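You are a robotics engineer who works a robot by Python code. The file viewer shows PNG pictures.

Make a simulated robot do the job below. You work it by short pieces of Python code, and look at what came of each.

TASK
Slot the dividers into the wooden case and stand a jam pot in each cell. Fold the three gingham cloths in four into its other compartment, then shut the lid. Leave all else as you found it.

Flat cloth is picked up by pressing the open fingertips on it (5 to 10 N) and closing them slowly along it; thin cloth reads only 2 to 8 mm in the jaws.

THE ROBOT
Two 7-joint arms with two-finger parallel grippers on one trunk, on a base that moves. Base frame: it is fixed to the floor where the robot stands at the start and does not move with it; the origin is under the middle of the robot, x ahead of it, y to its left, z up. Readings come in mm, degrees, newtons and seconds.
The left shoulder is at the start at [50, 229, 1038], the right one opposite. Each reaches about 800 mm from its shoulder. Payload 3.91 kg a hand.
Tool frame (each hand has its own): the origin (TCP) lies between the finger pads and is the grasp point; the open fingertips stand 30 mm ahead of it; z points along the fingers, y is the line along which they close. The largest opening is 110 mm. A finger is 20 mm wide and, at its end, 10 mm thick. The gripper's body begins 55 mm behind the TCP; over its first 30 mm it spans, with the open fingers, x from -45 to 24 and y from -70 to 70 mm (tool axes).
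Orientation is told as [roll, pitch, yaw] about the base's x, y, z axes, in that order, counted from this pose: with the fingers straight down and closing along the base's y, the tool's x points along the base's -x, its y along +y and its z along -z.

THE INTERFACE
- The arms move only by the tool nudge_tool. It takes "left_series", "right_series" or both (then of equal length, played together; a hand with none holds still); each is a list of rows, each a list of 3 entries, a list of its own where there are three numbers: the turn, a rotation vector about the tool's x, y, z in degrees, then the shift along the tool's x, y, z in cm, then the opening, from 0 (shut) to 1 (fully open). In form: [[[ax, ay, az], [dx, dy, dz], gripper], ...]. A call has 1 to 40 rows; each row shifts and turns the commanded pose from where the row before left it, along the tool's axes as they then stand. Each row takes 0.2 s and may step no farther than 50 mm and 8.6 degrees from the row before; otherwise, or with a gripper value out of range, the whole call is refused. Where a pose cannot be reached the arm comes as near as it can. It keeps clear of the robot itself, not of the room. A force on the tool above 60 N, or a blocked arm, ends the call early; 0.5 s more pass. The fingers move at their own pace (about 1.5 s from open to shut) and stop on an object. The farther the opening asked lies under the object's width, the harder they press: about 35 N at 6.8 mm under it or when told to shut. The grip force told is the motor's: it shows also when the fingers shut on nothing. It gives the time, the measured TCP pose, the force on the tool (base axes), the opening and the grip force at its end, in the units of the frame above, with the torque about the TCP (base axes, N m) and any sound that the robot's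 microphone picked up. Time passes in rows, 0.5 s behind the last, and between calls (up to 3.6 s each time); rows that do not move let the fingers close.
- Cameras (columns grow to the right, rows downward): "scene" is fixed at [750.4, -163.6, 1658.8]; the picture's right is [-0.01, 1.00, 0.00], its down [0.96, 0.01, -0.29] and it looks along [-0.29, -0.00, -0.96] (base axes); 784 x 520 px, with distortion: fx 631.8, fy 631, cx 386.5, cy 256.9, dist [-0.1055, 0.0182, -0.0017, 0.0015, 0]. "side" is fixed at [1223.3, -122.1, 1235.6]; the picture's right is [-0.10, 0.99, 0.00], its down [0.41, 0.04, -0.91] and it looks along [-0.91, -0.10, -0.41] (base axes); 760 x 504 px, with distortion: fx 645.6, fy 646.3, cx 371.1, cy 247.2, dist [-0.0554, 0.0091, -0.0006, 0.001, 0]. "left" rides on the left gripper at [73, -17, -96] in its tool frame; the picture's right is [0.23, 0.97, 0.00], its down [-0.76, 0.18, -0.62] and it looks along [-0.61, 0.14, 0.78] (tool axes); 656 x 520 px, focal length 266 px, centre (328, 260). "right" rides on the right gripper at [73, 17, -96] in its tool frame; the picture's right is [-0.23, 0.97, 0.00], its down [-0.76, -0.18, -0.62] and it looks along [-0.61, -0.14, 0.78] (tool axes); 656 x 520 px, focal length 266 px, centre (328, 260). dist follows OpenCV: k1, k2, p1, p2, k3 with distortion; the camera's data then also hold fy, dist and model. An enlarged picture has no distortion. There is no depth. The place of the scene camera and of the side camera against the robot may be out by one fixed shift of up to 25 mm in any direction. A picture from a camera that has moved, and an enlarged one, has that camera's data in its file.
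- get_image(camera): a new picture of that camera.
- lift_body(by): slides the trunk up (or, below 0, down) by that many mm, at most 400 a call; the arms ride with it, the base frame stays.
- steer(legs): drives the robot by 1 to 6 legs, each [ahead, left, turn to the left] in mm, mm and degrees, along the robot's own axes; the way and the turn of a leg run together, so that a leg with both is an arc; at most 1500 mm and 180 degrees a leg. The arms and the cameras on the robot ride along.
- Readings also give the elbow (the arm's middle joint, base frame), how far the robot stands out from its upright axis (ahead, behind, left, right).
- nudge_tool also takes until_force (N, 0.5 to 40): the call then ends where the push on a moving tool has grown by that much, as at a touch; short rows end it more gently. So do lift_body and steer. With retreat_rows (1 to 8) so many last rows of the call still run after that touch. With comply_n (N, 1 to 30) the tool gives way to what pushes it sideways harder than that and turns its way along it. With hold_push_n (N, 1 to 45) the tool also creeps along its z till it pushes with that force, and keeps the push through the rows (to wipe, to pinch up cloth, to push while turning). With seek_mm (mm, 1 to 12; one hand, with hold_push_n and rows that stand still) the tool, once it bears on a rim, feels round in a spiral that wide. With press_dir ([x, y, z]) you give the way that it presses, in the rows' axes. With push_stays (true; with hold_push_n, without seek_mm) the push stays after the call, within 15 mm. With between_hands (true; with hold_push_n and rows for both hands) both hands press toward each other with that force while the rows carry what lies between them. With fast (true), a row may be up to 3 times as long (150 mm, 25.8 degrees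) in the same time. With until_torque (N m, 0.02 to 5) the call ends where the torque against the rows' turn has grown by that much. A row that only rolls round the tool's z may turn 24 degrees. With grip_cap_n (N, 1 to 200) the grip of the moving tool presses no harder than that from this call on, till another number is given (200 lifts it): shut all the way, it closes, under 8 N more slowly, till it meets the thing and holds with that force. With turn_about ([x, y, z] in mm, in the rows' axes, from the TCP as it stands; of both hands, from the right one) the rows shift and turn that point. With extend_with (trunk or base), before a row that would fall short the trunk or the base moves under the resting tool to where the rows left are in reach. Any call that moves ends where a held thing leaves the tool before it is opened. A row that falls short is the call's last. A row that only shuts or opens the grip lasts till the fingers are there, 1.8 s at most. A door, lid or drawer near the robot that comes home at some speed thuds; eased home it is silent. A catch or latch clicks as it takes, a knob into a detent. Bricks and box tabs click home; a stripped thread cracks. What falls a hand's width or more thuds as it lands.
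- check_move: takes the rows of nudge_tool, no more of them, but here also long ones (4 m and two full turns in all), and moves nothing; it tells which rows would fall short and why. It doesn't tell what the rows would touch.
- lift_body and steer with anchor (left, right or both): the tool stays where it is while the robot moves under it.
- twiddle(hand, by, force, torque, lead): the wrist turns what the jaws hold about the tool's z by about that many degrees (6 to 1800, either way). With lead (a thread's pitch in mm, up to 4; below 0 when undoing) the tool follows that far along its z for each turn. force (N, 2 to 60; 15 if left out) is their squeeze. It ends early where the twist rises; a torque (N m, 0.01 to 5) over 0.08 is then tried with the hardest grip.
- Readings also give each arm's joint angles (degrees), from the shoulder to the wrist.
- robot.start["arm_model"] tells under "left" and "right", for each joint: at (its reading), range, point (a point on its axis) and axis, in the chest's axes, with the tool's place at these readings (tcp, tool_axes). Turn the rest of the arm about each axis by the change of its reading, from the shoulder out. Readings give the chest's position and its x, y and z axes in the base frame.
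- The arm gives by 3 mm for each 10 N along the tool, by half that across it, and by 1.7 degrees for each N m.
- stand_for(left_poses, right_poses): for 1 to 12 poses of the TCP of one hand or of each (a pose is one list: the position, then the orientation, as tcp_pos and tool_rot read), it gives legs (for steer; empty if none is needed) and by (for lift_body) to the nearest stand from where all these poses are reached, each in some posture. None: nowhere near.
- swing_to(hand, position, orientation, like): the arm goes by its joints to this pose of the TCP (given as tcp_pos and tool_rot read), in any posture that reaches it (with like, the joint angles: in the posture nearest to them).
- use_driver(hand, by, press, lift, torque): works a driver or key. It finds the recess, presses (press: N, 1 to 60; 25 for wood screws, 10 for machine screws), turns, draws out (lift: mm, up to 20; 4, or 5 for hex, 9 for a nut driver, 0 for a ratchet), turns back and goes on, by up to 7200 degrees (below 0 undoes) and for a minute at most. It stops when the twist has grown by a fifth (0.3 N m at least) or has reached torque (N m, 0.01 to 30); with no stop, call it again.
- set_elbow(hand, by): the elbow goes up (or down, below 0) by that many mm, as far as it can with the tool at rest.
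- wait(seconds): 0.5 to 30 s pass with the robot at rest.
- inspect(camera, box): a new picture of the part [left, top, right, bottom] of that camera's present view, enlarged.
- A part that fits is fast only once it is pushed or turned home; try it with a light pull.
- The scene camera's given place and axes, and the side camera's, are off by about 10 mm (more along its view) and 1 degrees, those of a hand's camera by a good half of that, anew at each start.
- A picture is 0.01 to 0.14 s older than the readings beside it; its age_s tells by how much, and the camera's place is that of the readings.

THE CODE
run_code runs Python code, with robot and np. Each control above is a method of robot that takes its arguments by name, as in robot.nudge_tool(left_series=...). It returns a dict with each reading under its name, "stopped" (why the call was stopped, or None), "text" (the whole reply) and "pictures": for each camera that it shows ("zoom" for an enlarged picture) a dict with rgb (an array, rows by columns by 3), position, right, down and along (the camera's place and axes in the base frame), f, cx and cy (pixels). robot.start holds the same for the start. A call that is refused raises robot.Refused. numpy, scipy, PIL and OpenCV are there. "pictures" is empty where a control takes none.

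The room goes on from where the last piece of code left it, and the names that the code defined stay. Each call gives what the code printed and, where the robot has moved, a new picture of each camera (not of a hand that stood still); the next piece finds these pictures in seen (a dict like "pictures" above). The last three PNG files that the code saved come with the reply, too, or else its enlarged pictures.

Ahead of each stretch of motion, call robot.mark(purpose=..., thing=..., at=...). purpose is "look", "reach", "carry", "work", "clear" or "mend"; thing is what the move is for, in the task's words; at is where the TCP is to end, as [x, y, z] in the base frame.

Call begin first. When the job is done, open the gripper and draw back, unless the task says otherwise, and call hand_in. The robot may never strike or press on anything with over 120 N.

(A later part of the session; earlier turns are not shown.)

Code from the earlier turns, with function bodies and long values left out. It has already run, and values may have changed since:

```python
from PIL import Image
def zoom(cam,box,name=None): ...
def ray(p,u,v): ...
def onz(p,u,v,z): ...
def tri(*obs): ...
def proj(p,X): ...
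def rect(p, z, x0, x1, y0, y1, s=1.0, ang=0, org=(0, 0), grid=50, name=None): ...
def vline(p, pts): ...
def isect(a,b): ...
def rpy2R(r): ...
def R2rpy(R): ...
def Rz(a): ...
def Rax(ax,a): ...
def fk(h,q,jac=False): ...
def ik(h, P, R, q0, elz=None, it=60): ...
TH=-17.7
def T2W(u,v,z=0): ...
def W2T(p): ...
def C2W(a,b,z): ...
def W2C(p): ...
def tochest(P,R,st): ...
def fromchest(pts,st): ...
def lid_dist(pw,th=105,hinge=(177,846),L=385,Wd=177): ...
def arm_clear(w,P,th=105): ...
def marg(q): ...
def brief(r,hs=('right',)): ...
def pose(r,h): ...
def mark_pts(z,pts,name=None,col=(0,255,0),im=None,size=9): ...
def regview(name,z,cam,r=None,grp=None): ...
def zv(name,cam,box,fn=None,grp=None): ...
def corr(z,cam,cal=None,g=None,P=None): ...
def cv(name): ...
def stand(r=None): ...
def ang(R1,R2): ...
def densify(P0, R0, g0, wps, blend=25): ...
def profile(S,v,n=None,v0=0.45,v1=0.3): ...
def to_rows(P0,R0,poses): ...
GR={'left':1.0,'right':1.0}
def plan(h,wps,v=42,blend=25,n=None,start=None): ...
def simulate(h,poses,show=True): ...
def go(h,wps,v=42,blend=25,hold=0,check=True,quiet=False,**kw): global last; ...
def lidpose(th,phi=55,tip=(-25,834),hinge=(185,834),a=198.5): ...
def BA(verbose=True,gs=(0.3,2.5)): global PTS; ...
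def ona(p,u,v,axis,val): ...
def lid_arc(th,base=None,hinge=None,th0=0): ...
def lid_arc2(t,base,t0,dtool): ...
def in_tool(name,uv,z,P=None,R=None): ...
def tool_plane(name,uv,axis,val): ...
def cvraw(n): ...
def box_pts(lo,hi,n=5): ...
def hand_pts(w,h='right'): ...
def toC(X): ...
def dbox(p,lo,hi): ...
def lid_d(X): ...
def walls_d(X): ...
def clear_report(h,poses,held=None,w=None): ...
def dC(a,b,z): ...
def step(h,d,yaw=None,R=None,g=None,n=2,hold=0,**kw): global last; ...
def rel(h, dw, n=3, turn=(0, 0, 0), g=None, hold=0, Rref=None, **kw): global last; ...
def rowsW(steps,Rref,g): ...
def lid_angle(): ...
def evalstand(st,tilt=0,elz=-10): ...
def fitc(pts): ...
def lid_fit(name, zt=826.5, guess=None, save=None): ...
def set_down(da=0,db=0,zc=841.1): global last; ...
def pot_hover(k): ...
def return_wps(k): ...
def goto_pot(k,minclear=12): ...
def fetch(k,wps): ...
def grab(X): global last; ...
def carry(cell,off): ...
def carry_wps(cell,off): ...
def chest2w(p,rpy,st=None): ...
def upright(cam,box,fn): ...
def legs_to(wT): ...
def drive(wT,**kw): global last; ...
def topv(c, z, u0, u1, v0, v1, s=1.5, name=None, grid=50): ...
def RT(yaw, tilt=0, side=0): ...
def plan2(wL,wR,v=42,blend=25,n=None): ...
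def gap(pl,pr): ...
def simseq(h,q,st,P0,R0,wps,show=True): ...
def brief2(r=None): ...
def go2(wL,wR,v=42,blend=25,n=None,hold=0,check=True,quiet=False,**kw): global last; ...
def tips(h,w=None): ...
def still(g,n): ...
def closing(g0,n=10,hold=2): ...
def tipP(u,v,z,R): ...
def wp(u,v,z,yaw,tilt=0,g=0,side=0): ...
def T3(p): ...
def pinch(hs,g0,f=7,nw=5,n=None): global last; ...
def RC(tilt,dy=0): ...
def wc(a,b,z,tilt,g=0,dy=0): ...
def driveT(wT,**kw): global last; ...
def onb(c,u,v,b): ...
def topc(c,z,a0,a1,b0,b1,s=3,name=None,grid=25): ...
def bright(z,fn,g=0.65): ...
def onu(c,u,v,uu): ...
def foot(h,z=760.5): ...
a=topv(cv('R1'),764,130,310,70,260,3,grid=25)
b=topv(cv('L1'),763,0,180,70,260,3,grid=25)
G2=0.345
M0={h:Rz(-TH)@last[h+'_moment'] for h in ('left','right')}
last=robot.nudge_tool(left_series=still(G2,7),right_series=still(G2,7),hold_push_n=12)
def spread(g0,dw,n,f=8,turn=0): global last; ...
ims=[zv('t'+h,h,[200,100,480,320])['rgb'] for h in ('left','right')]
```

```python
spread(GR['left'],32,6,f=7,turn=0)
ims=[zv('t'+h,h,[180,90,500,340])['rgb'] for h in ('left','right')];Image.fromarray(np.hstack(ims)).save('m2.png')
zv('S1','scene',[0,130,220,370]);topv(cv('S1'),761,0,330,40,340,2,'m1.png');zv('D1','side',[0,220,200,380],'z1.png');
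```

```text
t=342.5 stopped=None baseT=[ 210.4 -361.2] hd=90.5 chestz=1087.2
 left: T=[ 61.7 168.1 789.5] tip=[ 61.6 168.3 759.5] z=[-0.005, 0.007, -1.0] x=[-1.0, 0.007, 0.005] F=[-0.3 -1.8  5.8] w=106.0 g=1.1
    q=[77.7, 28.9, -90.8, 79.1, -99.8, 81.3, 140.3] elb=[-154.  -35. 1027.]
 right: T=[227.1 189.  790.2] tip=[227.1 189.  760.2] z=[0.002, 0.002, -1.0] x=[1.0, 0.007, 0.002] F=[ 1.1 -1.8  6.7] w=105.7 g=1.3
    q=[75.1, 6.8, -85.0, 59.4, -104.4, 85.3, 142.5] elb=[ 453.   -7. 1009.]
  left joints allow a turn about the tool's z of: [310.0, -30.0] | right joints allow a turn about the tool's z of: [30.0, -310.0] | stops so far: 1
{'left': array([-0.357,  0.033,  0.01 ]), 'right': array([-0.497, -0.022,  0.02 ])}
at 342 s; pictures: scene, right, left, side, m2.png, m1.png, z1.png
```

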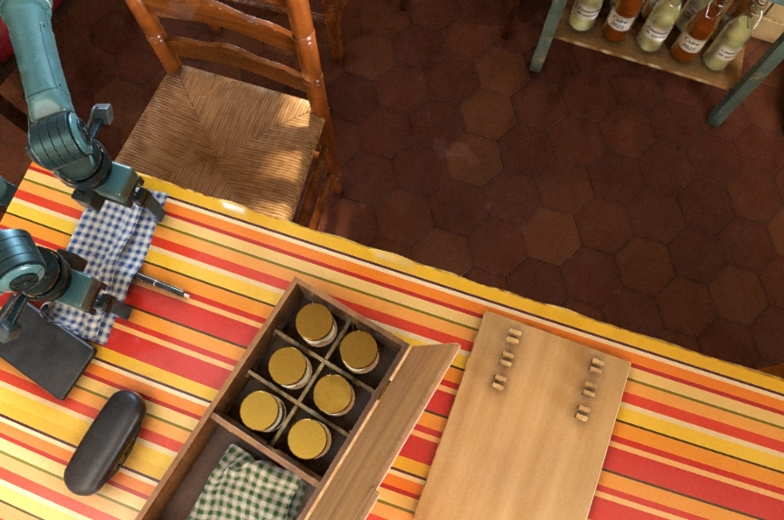

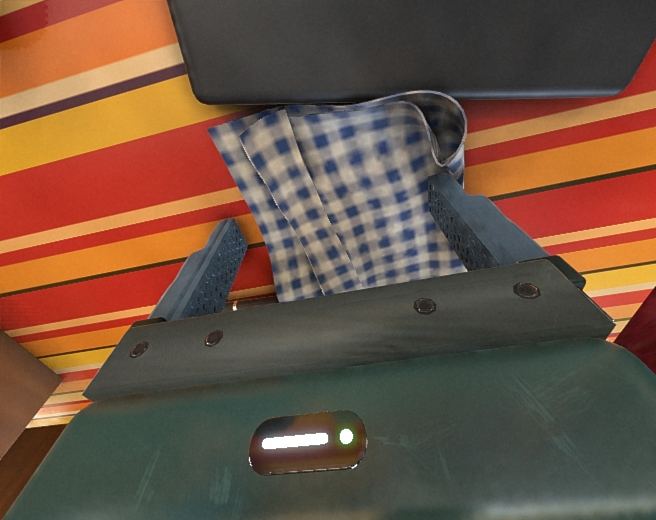

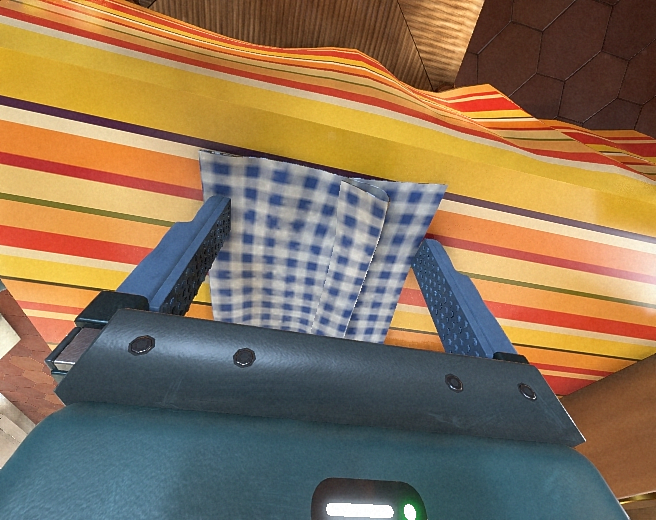

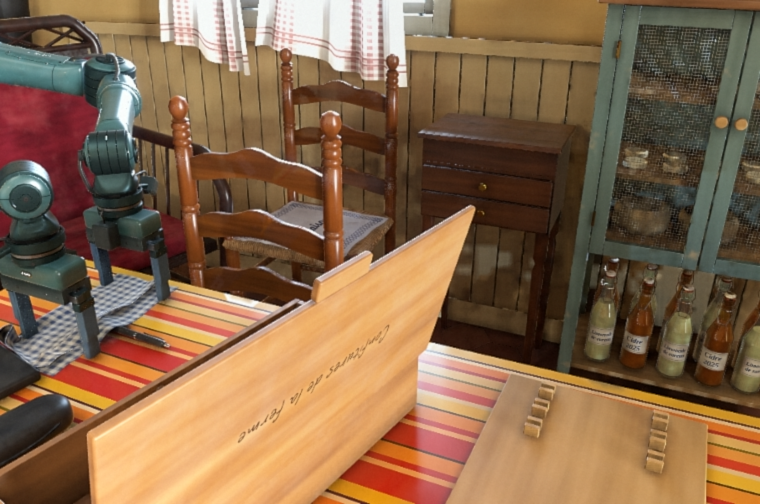

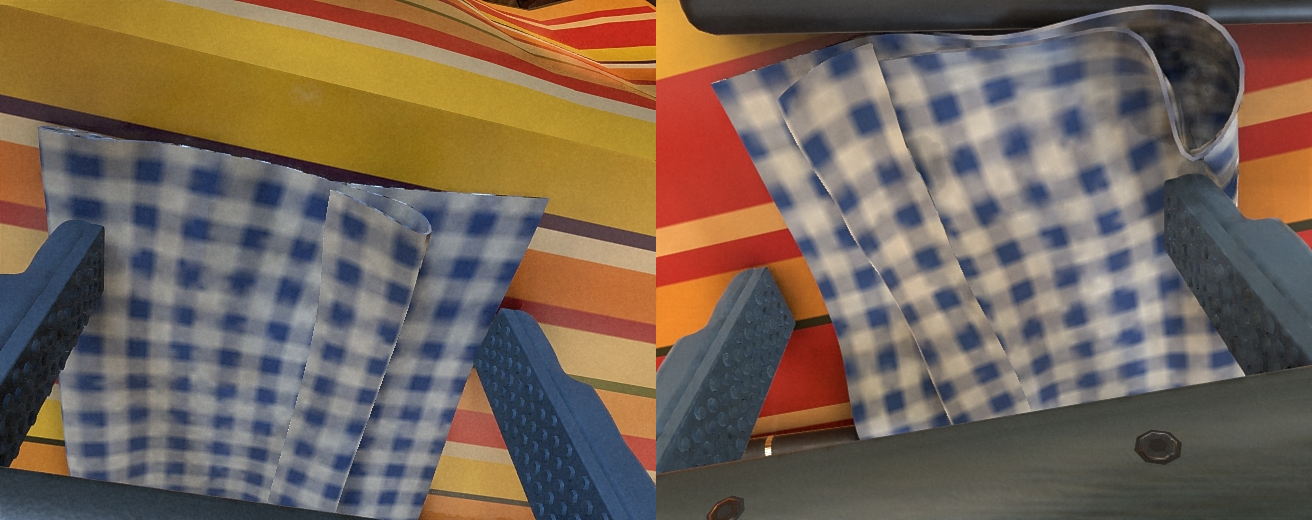

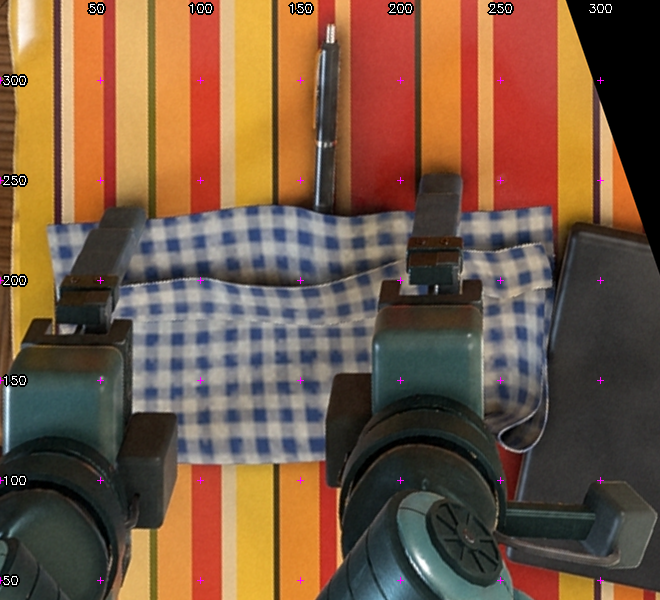

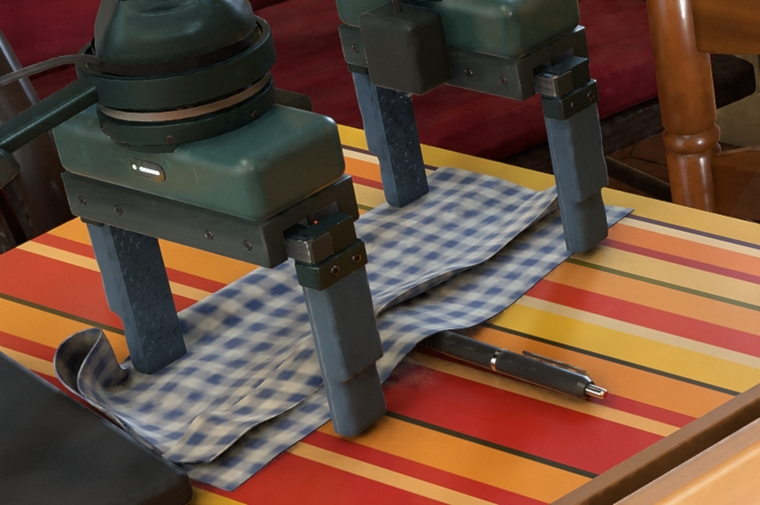

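```python
r=go2([wp(62,164,774,270,0,0.9),wp(64,138,776,270,0,0.36),wp(64,136,767,270,0.1,0.335)],[wp(227,185,775,-270,0,0.9),wp(224,159,777,-270,0,0.36),wp(224,156,768,-270,0.1,0.335)],v=8,blend=4,hold=2,quiet=True)
brief2()
ims=[]
for h in ('left','right'):
    zv('t'+h,h,[220,110,440,290]);ims.append(mark_pts(cv('t'+h),foot(h,760.5 if h=='left' else 761.5),col=(255,0,0)))
Image.fromarray(np.hstack(ims)).save('m2.png')
```

```text
t=344.9 stopped=None baseT=[ 210.4 -361.1] hd=90.5 chestz=1087.2
 left: T=[ 63.2 137.4 792.9] tip=[ 63.2 137.8 762.9] z=[-0.0, 0.012, -1.0] x=[-1.0, -0.0, 0.0] F=[-0.6 -0.1  0.4] w=38.1 g=0.0
    q=[77.4, 32.9, -90.8, 88.8, -101.1, 81.7, 146.4] elb=[-173.  -46. 1028.]
 right: T=[225.2 157.8 794.3] tip=[225.1 158.2 764.3] z=[-0.003, 0.012, -1.0] x=[1.0, -0.0, -0.003] F=[ 0.5  0.3 -0.4] w=37.8 g=0.1
    q=[74.6, 11.1, -85.4, 71.4, -105.4, 86.2, 150.5] elb=[ 477.   -8. 1007.]
  left joints allow a turn about the tool's z of: [320.0, -20.0] | right joints allow a turn about the tool's z of: [20.0, -320.0] | stops so far: 1
at 345 s; pictures: scene, right, left, side, m2.png
```

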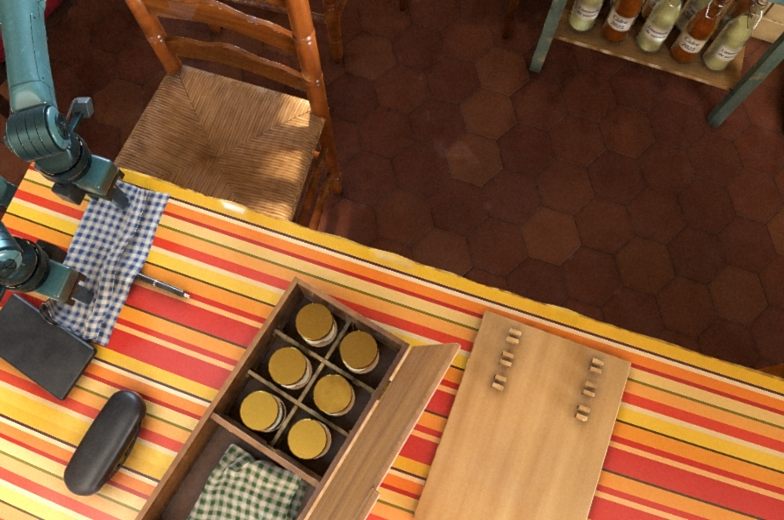

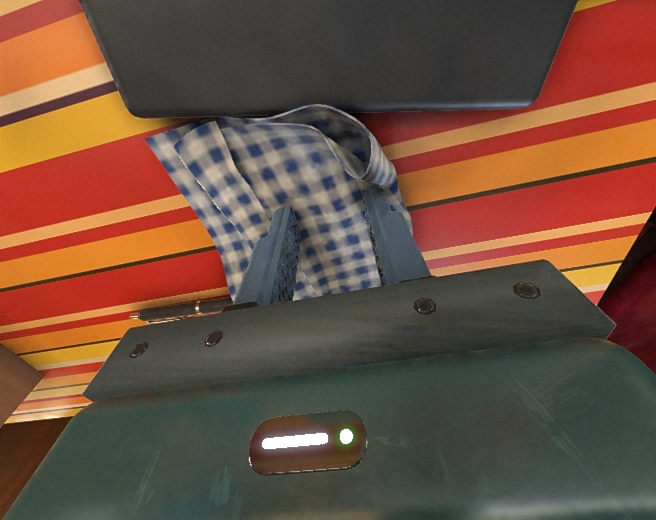

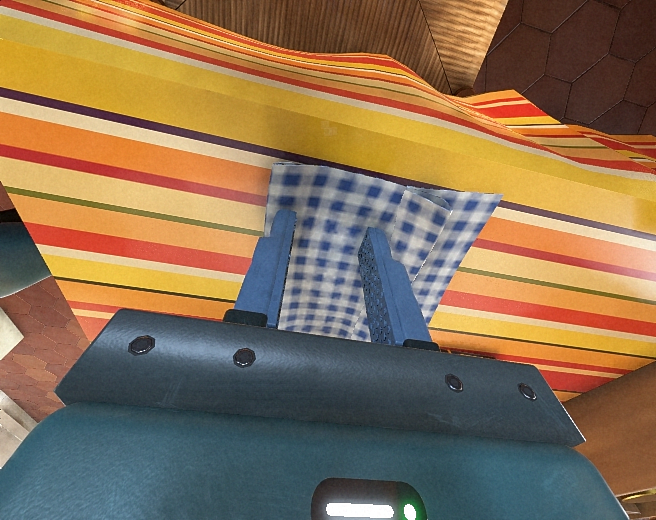

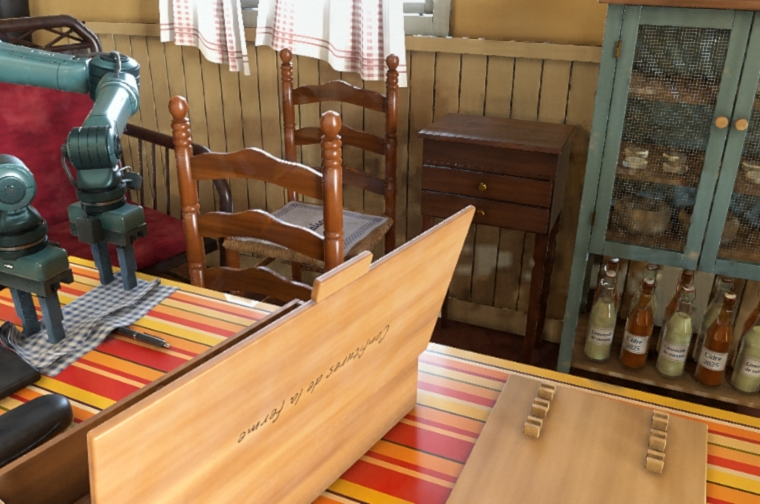

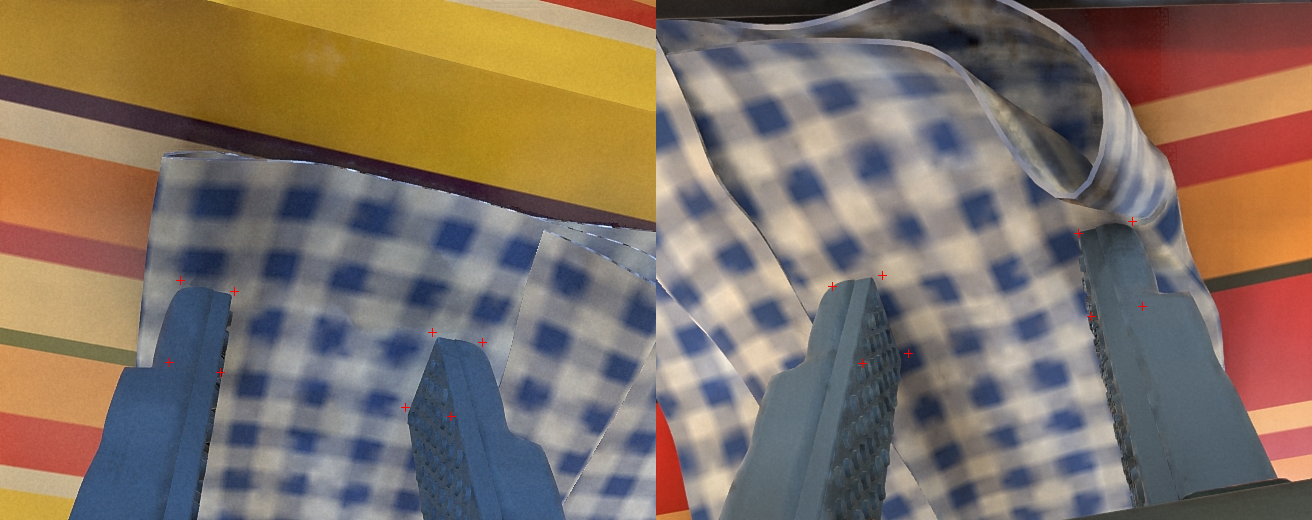

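```python
S={};g0=0.335;dw=66;n=11
for h in ('left','right'):
    R=pose(last,h)[1];d=R.T@(Rz(TH)@np.array([0,dw/2/n,0]))/10;tv=R.T@(Rz(TH)@np.array([-0.65,0,0]))
    S[h+'_series']=[[[float(x) for x in tv],[0,0,0],g0]]+still(g0,3)+[[[0,0,0],[float(x) for x in d],float(g0+dw/110*(i+1)/n)] for i in range(n)];GR[h]=g0+dw/110
last=robot.nudge_tool(**S,hold_push_n=7);brief2();print({h:Rz(-TH)@last[h+'_moment']-M0[h] for h in ('left','right')})
ims=[zv('t'+h,h,[180,90,500,340])['rgb'] for h in ('left','right')];Image.fromarray(np.hstack(ims)).save('m2.png')
zv('S1','scene',[0,130,220,370]);topv(cv('S1'),761,0,330,40,340,2,'m1.png');zv('D1','side',[0,220,200,380],'z1.png');
```

```text
t=348.3 stopped=None baseT=[ 210.4 -361.2] hd=90.5 chestz=1087.1
 left: T=[ 64.1 169.9 788. ] tip=[ 64.3 170.2 758. ] z=[0.009, 0.009, -1.0] x=[-1.0, -0.0, -0.009] F=[-0.7 -1.6  4.6] w=102.5 g=0.1
    q=[77.1, 28.7, -90.1, 78.5, -99.9, 81.1, 140.2] elb=[-152.  -35. 1024.]
 right: T=[224.3 190.6 790.5] tip=[224.3 190.7 760.5] z=[-0.0, 0.003, -1.0] x=[1.0, -0.0, 0.0] F=[ 0.6 -1.4  6.3] w=102.9 g=0.0
    q=[75.2, 6.1, -84.9, 58.5, -104.5, 85.2, 142.7] elb=[ 450.   -5. 1010.]
  left joints allow a turn about the tool's z of: [310.0, -30.0] | right joints allow a turn about the tool's z of: [30.0, -310.0] | stops so far: 1
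{'left': array([0.232, 0.063, 0.02 ]), 'right': array([ 0.051,  0.006, -0.02 ])}
at 348 s; pictures: scene, right, left, side, m2.png, m1.png, z1.png
```

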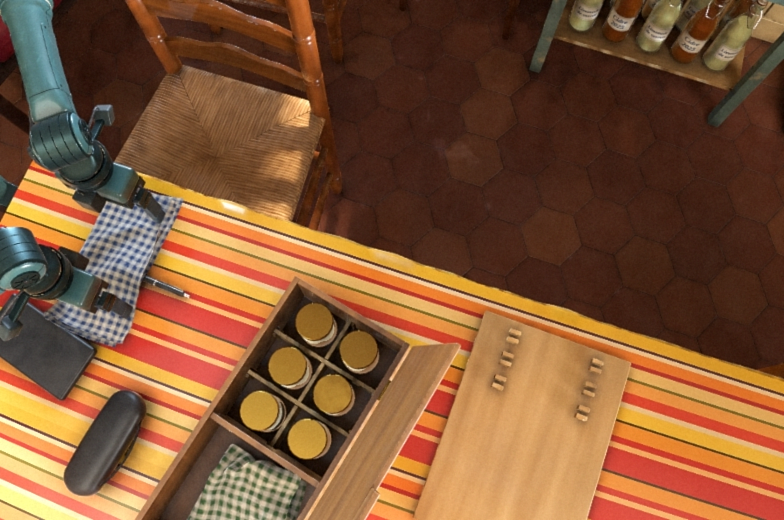

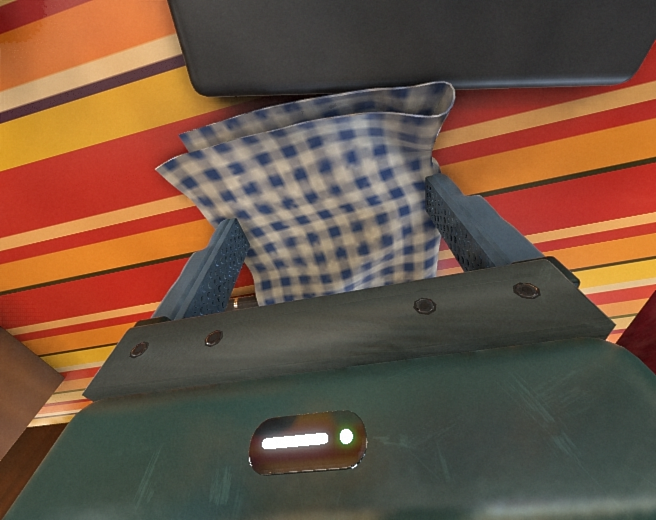

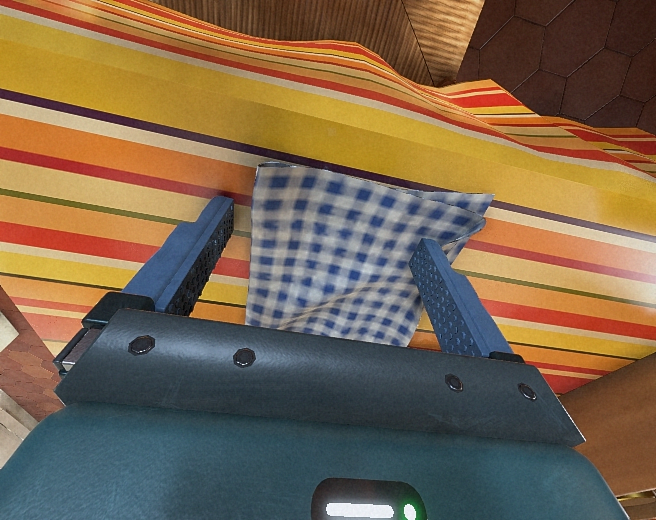

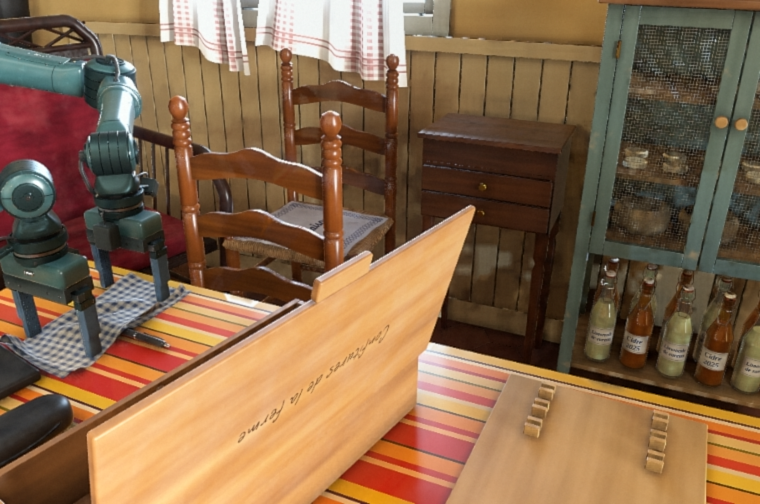

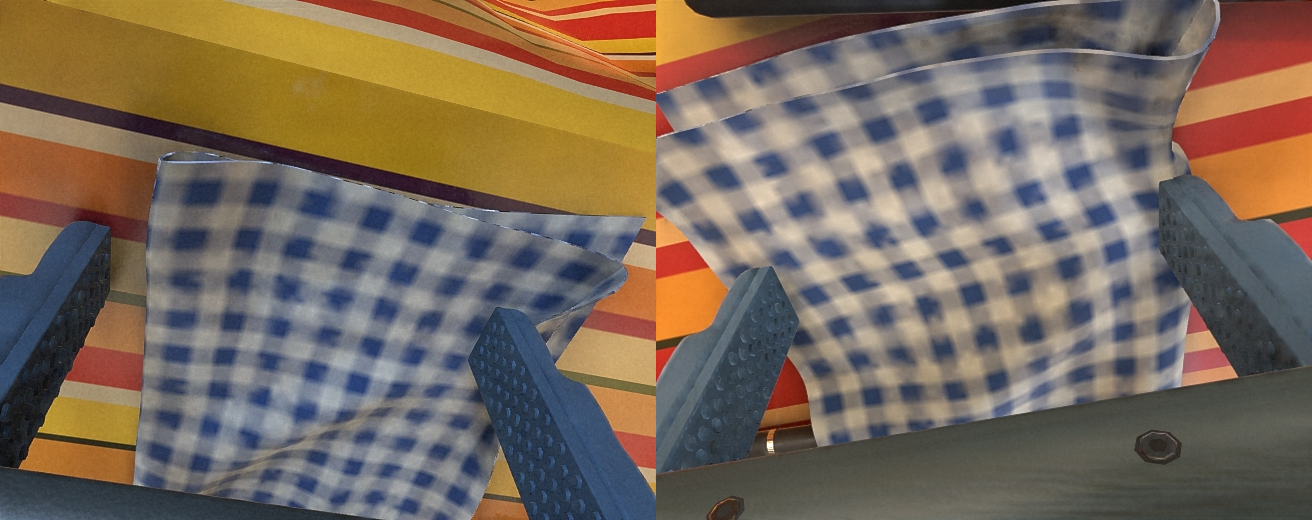

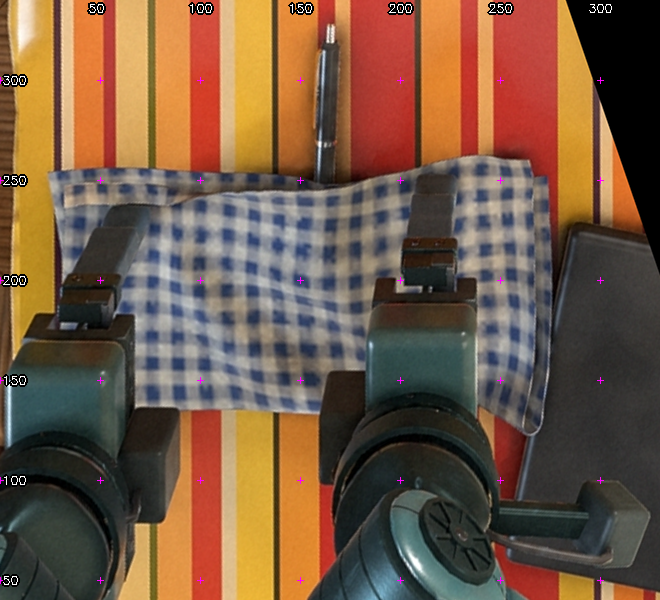

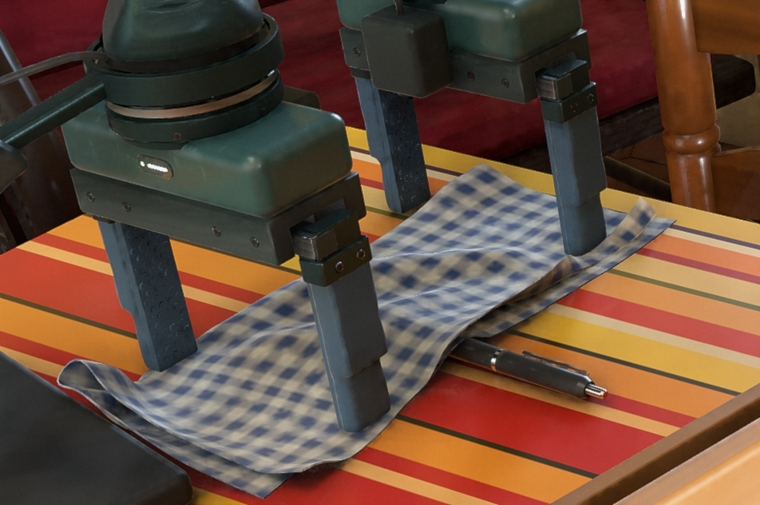

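```python
robot.mark(purpose='reach',thing='the blue gingham cloth',at=[float(x) for x in T2W(155,168,790)])
r=go2([wp(62,168,815,270,0,0.85),wp(0,55,925,270,0,0.42)],[wp(224,190,815,-268,0,0.85),wp(200,180,858,-230,0,0.6),wp(156,170,862,-180,0,0.42)],v=38,blend=30)
zv('R1','right',[110,0,560,330],'z1.png');topv(cv('R1'),763,0,330,90,300,2.5,'m1.png');zv('D1','side',[0,220,200,380],'z2.png');
```

```text
t=352.0 stopped=None baseT=[ 210.4 -361.1] hd=90.5 chestz=1087.3
 left: T=[  0.4  57.1 953.1] tip=[  0.3  56.9 923.1] z=[-0.005, -0.007, -1.0] x=[-1.0, -0.003, 0.005] F=[-0.9 -0.3  0.4] w=47.2 g=0.1
    q=[90.7, 51.0, -80.2, 112.5, -85.4, 99.8, 151.8] elb=[-249. -100. 1093.]
 right: T=[156.7 170.2 888.6] tip=[156.7 170.  858.6] z=[-0.0, -0.007, -1.0] x=[0.002, 1.0, -0.007] F=[ 1.   0.2 -0.5] w=45.8 g=0.0
    q=[85.8, -2.2, -84.2, 57.3, -96.4, 92.9, 59.6] elb=[ 405.    2. 1067.]
  left joints allow a turn about the tool's z of: [320.0, -20.0] | right joints allow a turn about the tool's z of: [110.0, -230.0] | stops so far: 1
at 352 s; pictures: scene, right, left, side, z1.png, m1.png, z2.png
```

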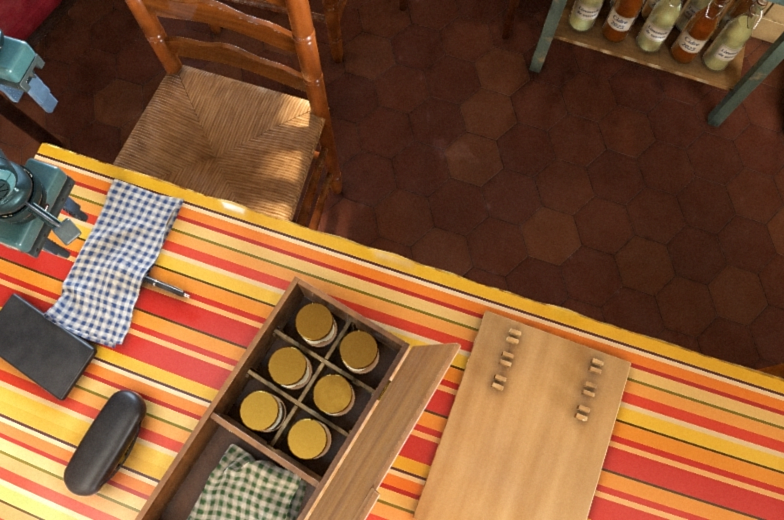

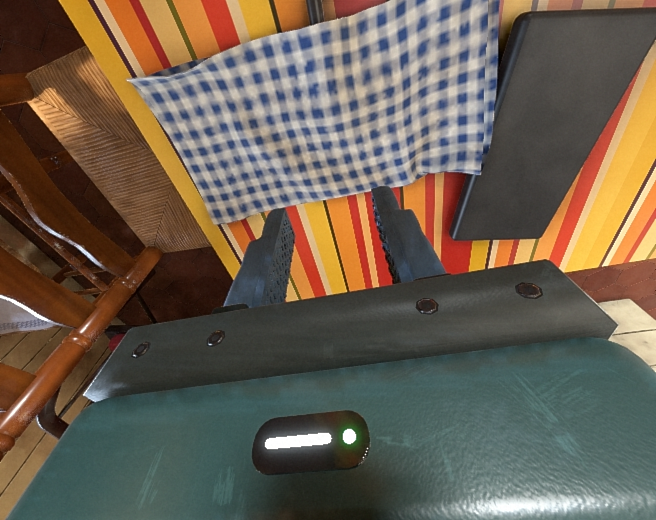

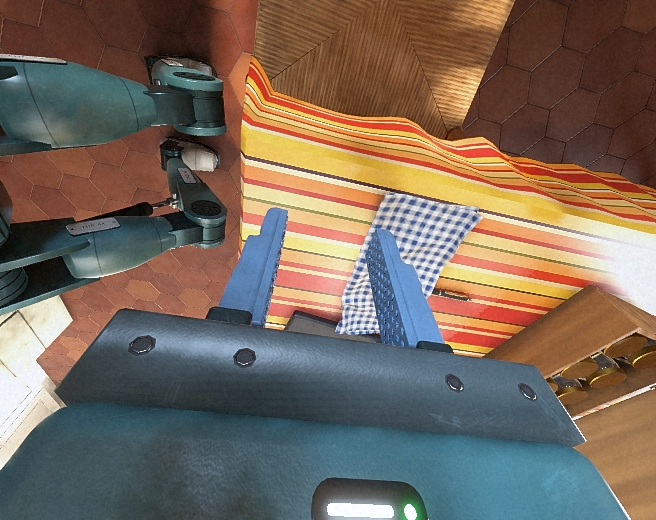

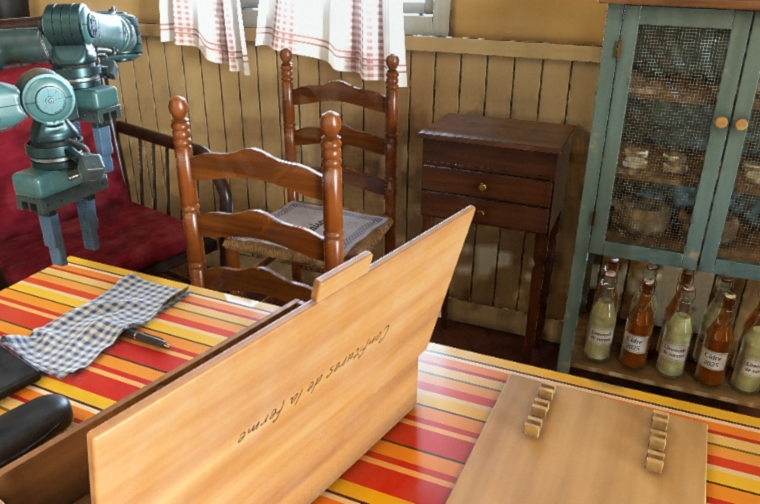

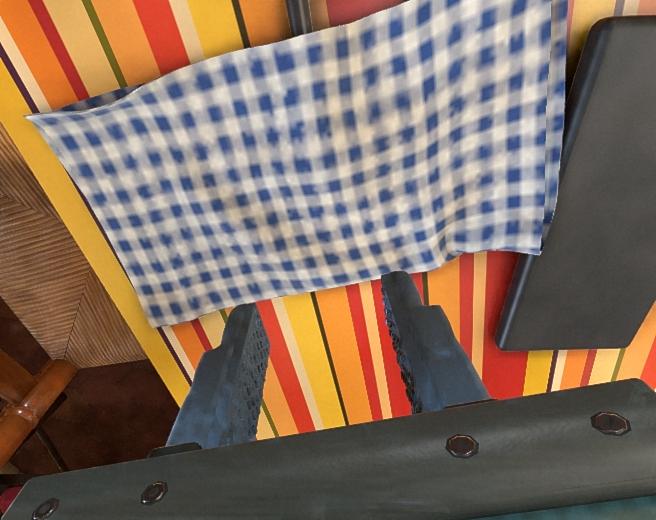

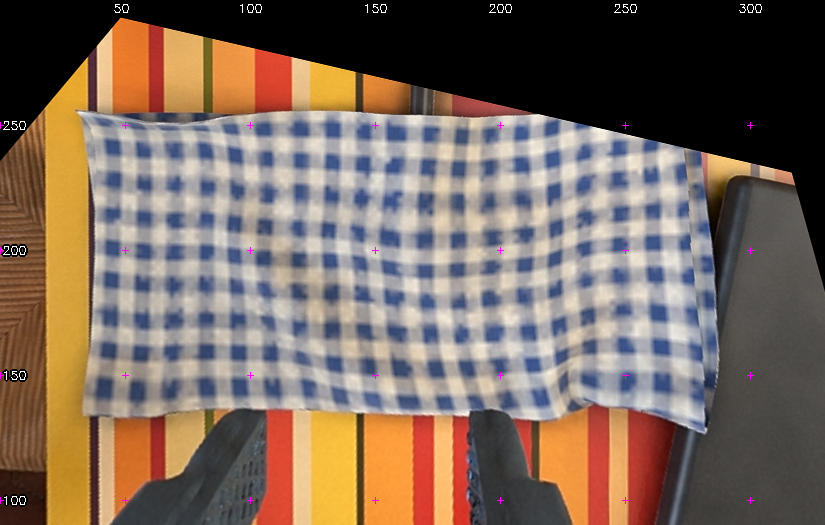

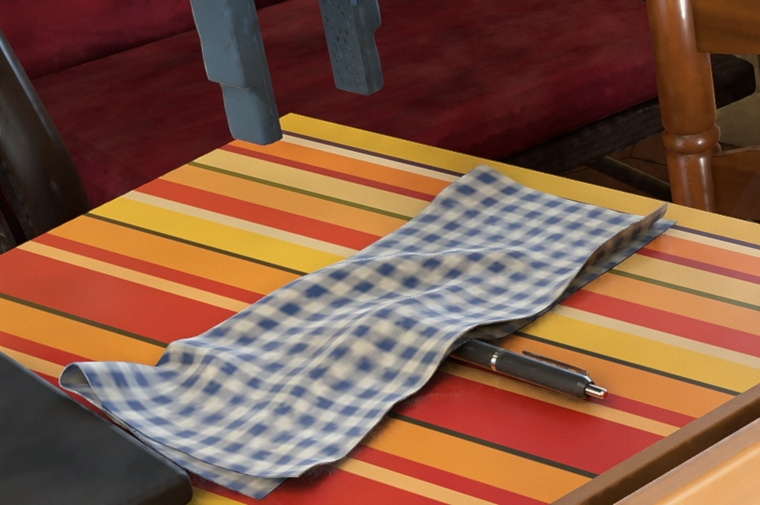

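```python
G3=0.47
r=go('right',[wp(159.5,166,768,-180,0,G3)],v=32,quiet=True)
robot.mark(purpose='work',thing='the blue gingham cloth',at=[float(x) for x in T2W(159.5,166,790)])
if r is not None and not r['stopped']: pinch(['right'],G3,8,n=10)
zv('R1','right',[110,0,560,330],'z1.png');zv('D1','side',[0,220,200,380],'z2.png');
```

```text
t=357.7 stopped=None baseT=[ 210.4 -361.2] hd=90.5 chestz=1087.2
 left: T=[  0.7  56.4 953.1] tip=[  0.5  56.2 923.1] z=[-0.005, -0.007, -1.0] x=[-1.0, -0.003, 0.005] F=[-0.5 -0.4  0.1] w=47.2 g=0.1
    q=[90.6, 51.0, -80.3, 112.5, -85.5, 99.7, 151.8] elb=[-249. -101. 1093.]
 right: T=[159.7 167.2 790.2] tip=[159.7 167.4 760.2] z=[-0.002, 0.007, -1.0] x=[-0.003, 1.0, 0.007] F=[ 2.6 -0.5  8.2] w=9.1 g=34.2
    q=[77.0, -2.4, -89.5, 55.3, -101.7, 83.2, 58.4] elb=[ 404.   -6. 1018.]
  right joints allow a turn about the tool's z of: [110.0, -230.0] | stops so far: 1
at 358 s; pictures: scene, right, side, z1.png, z2.png
```

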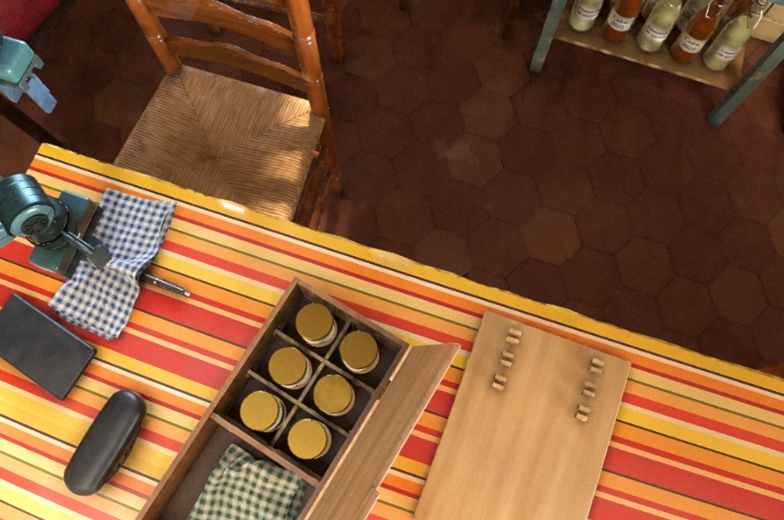

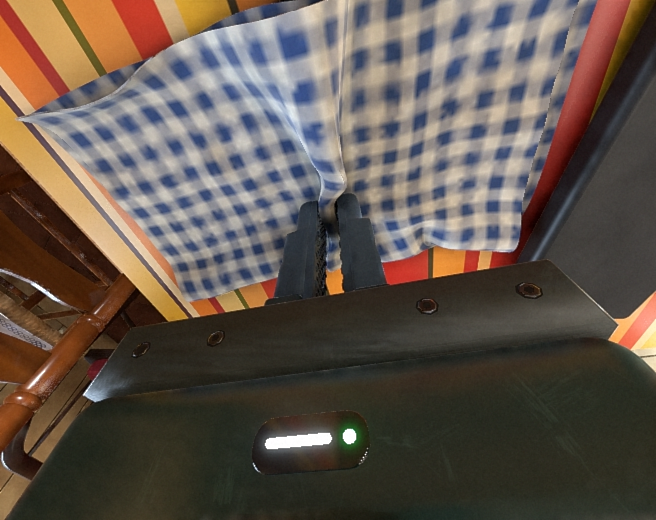

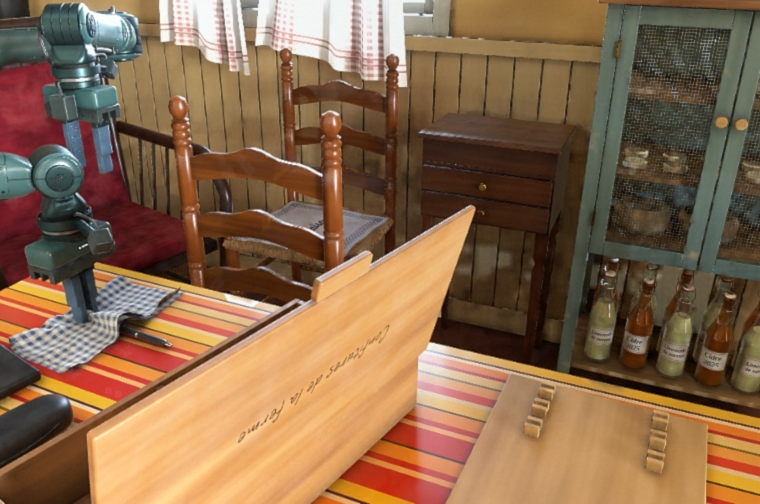

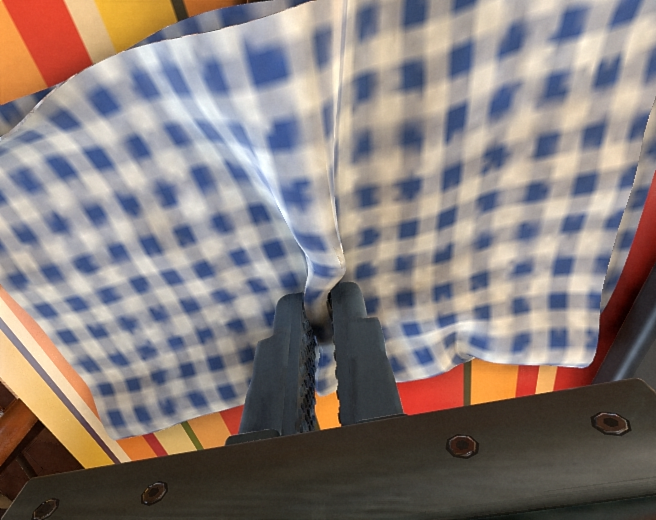

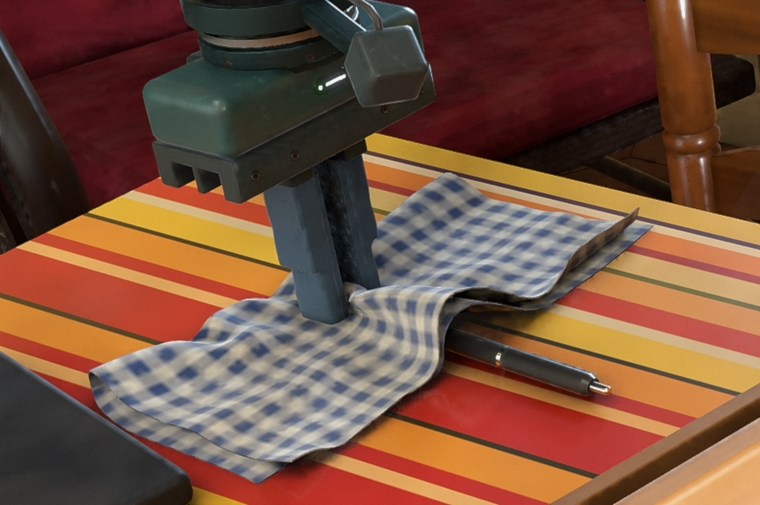

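```python
bright(zv('R2','right',[285,160,375,260]),'z1.png',0.5);zv('S1','scene',[0,130,220,370]);topv(cv('S1'),765,0,330,80,345,2.4,'m1.png');bright(zv('D2','side',[50,290,130,350]),'z2.png',0.7)
```

```text
at 358 s; pictures: z1.png, m1.png, z2.png
```

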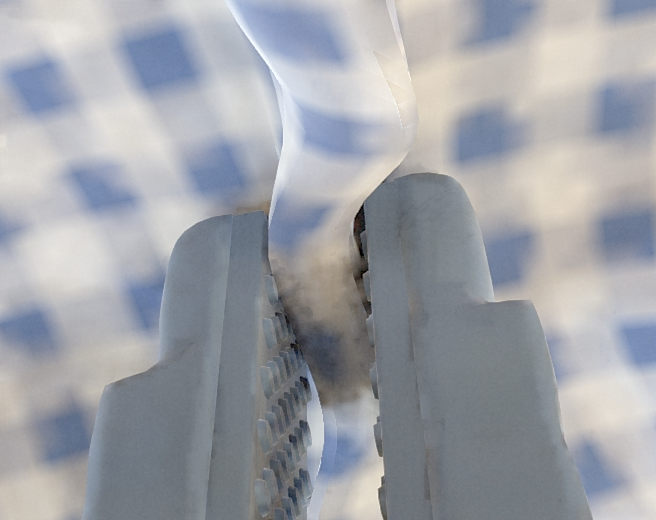

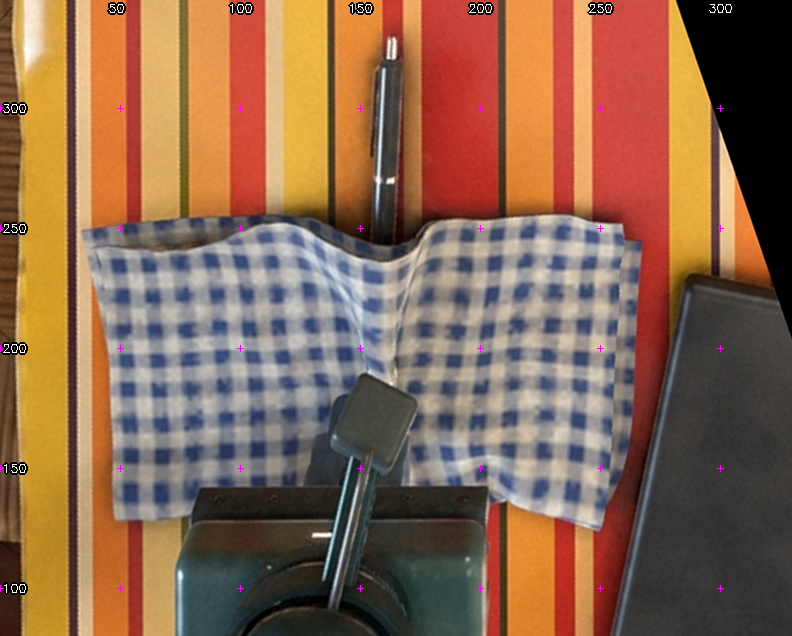

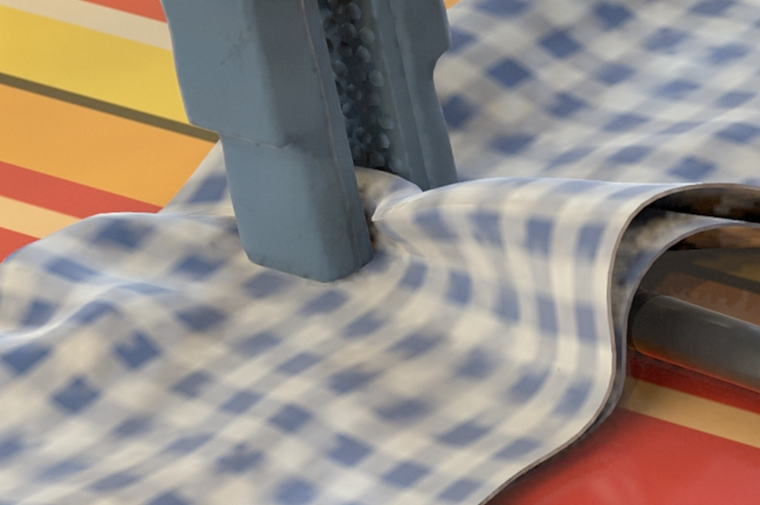

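```python
robot.mark(purpose='mend',thing='the blue gingham cloth',at=[float(x) for x in T2W(160,137,790)])
R=pose(last,'right')[1];d=R.T@(Rz(TH)@np.array([0,-5.,0]))/10
rows=[[[0,0,0],[0,0,0],0.2]]+[[[0,0,0],[float(x) for x in d],0.2]]*6+still(0.2,1)+closing(0.2,5,1)
last=robot.nudge_tool(right_series=rows,hold_push_n=6);GR['right']=0;brief2()
zv('R1','right',[110,0,560,330],'z1.png');zv('S1','scene',[0,130,220,370]);topv(cv('S1'),765,0,330,60,345,2.4,'m1.png');zv('D1','side',[0,220,200,380],'z2.png');
```

```text
t=361.7 stopped=None baseT=[ 210.4 -361.2] hd=90.5 chestz=1087.2
 left: T=[  0.7  56.5 953. ] tip=[  0.5  56.3 923. ] z=[-0.005, -0.007, -1.0] x=[-1.0, -0.003, 0.005] F=[-0.3 -0.2  0.2] w=47.2 g=0.1
    q=[90.6, 51.0, -80.3, 112.5, -85.5, 99.7, 151.8] elb=[-249. -101. 1093.]
 right: T=[158.7 137.1 790.4] tip=[158.7 137.3 760.4] z=[0.0, 0.009, -1.0] x=[0.003, 1.0, 0.009] F=[ 2.  -0.1  6.3] w=8.4 g=35.1
    q=[76.6, 1.0, -90.2, 65.7, -102.5, 84.0, 65.9] elb=[ 423.   -5. 1015.]
  right joints allow a turn about the tool's z of: [110.0, -230.0] | stops so far: 1
at 362 s; pictures: scene, right, side, z1.png, m1.png, z2.png
```

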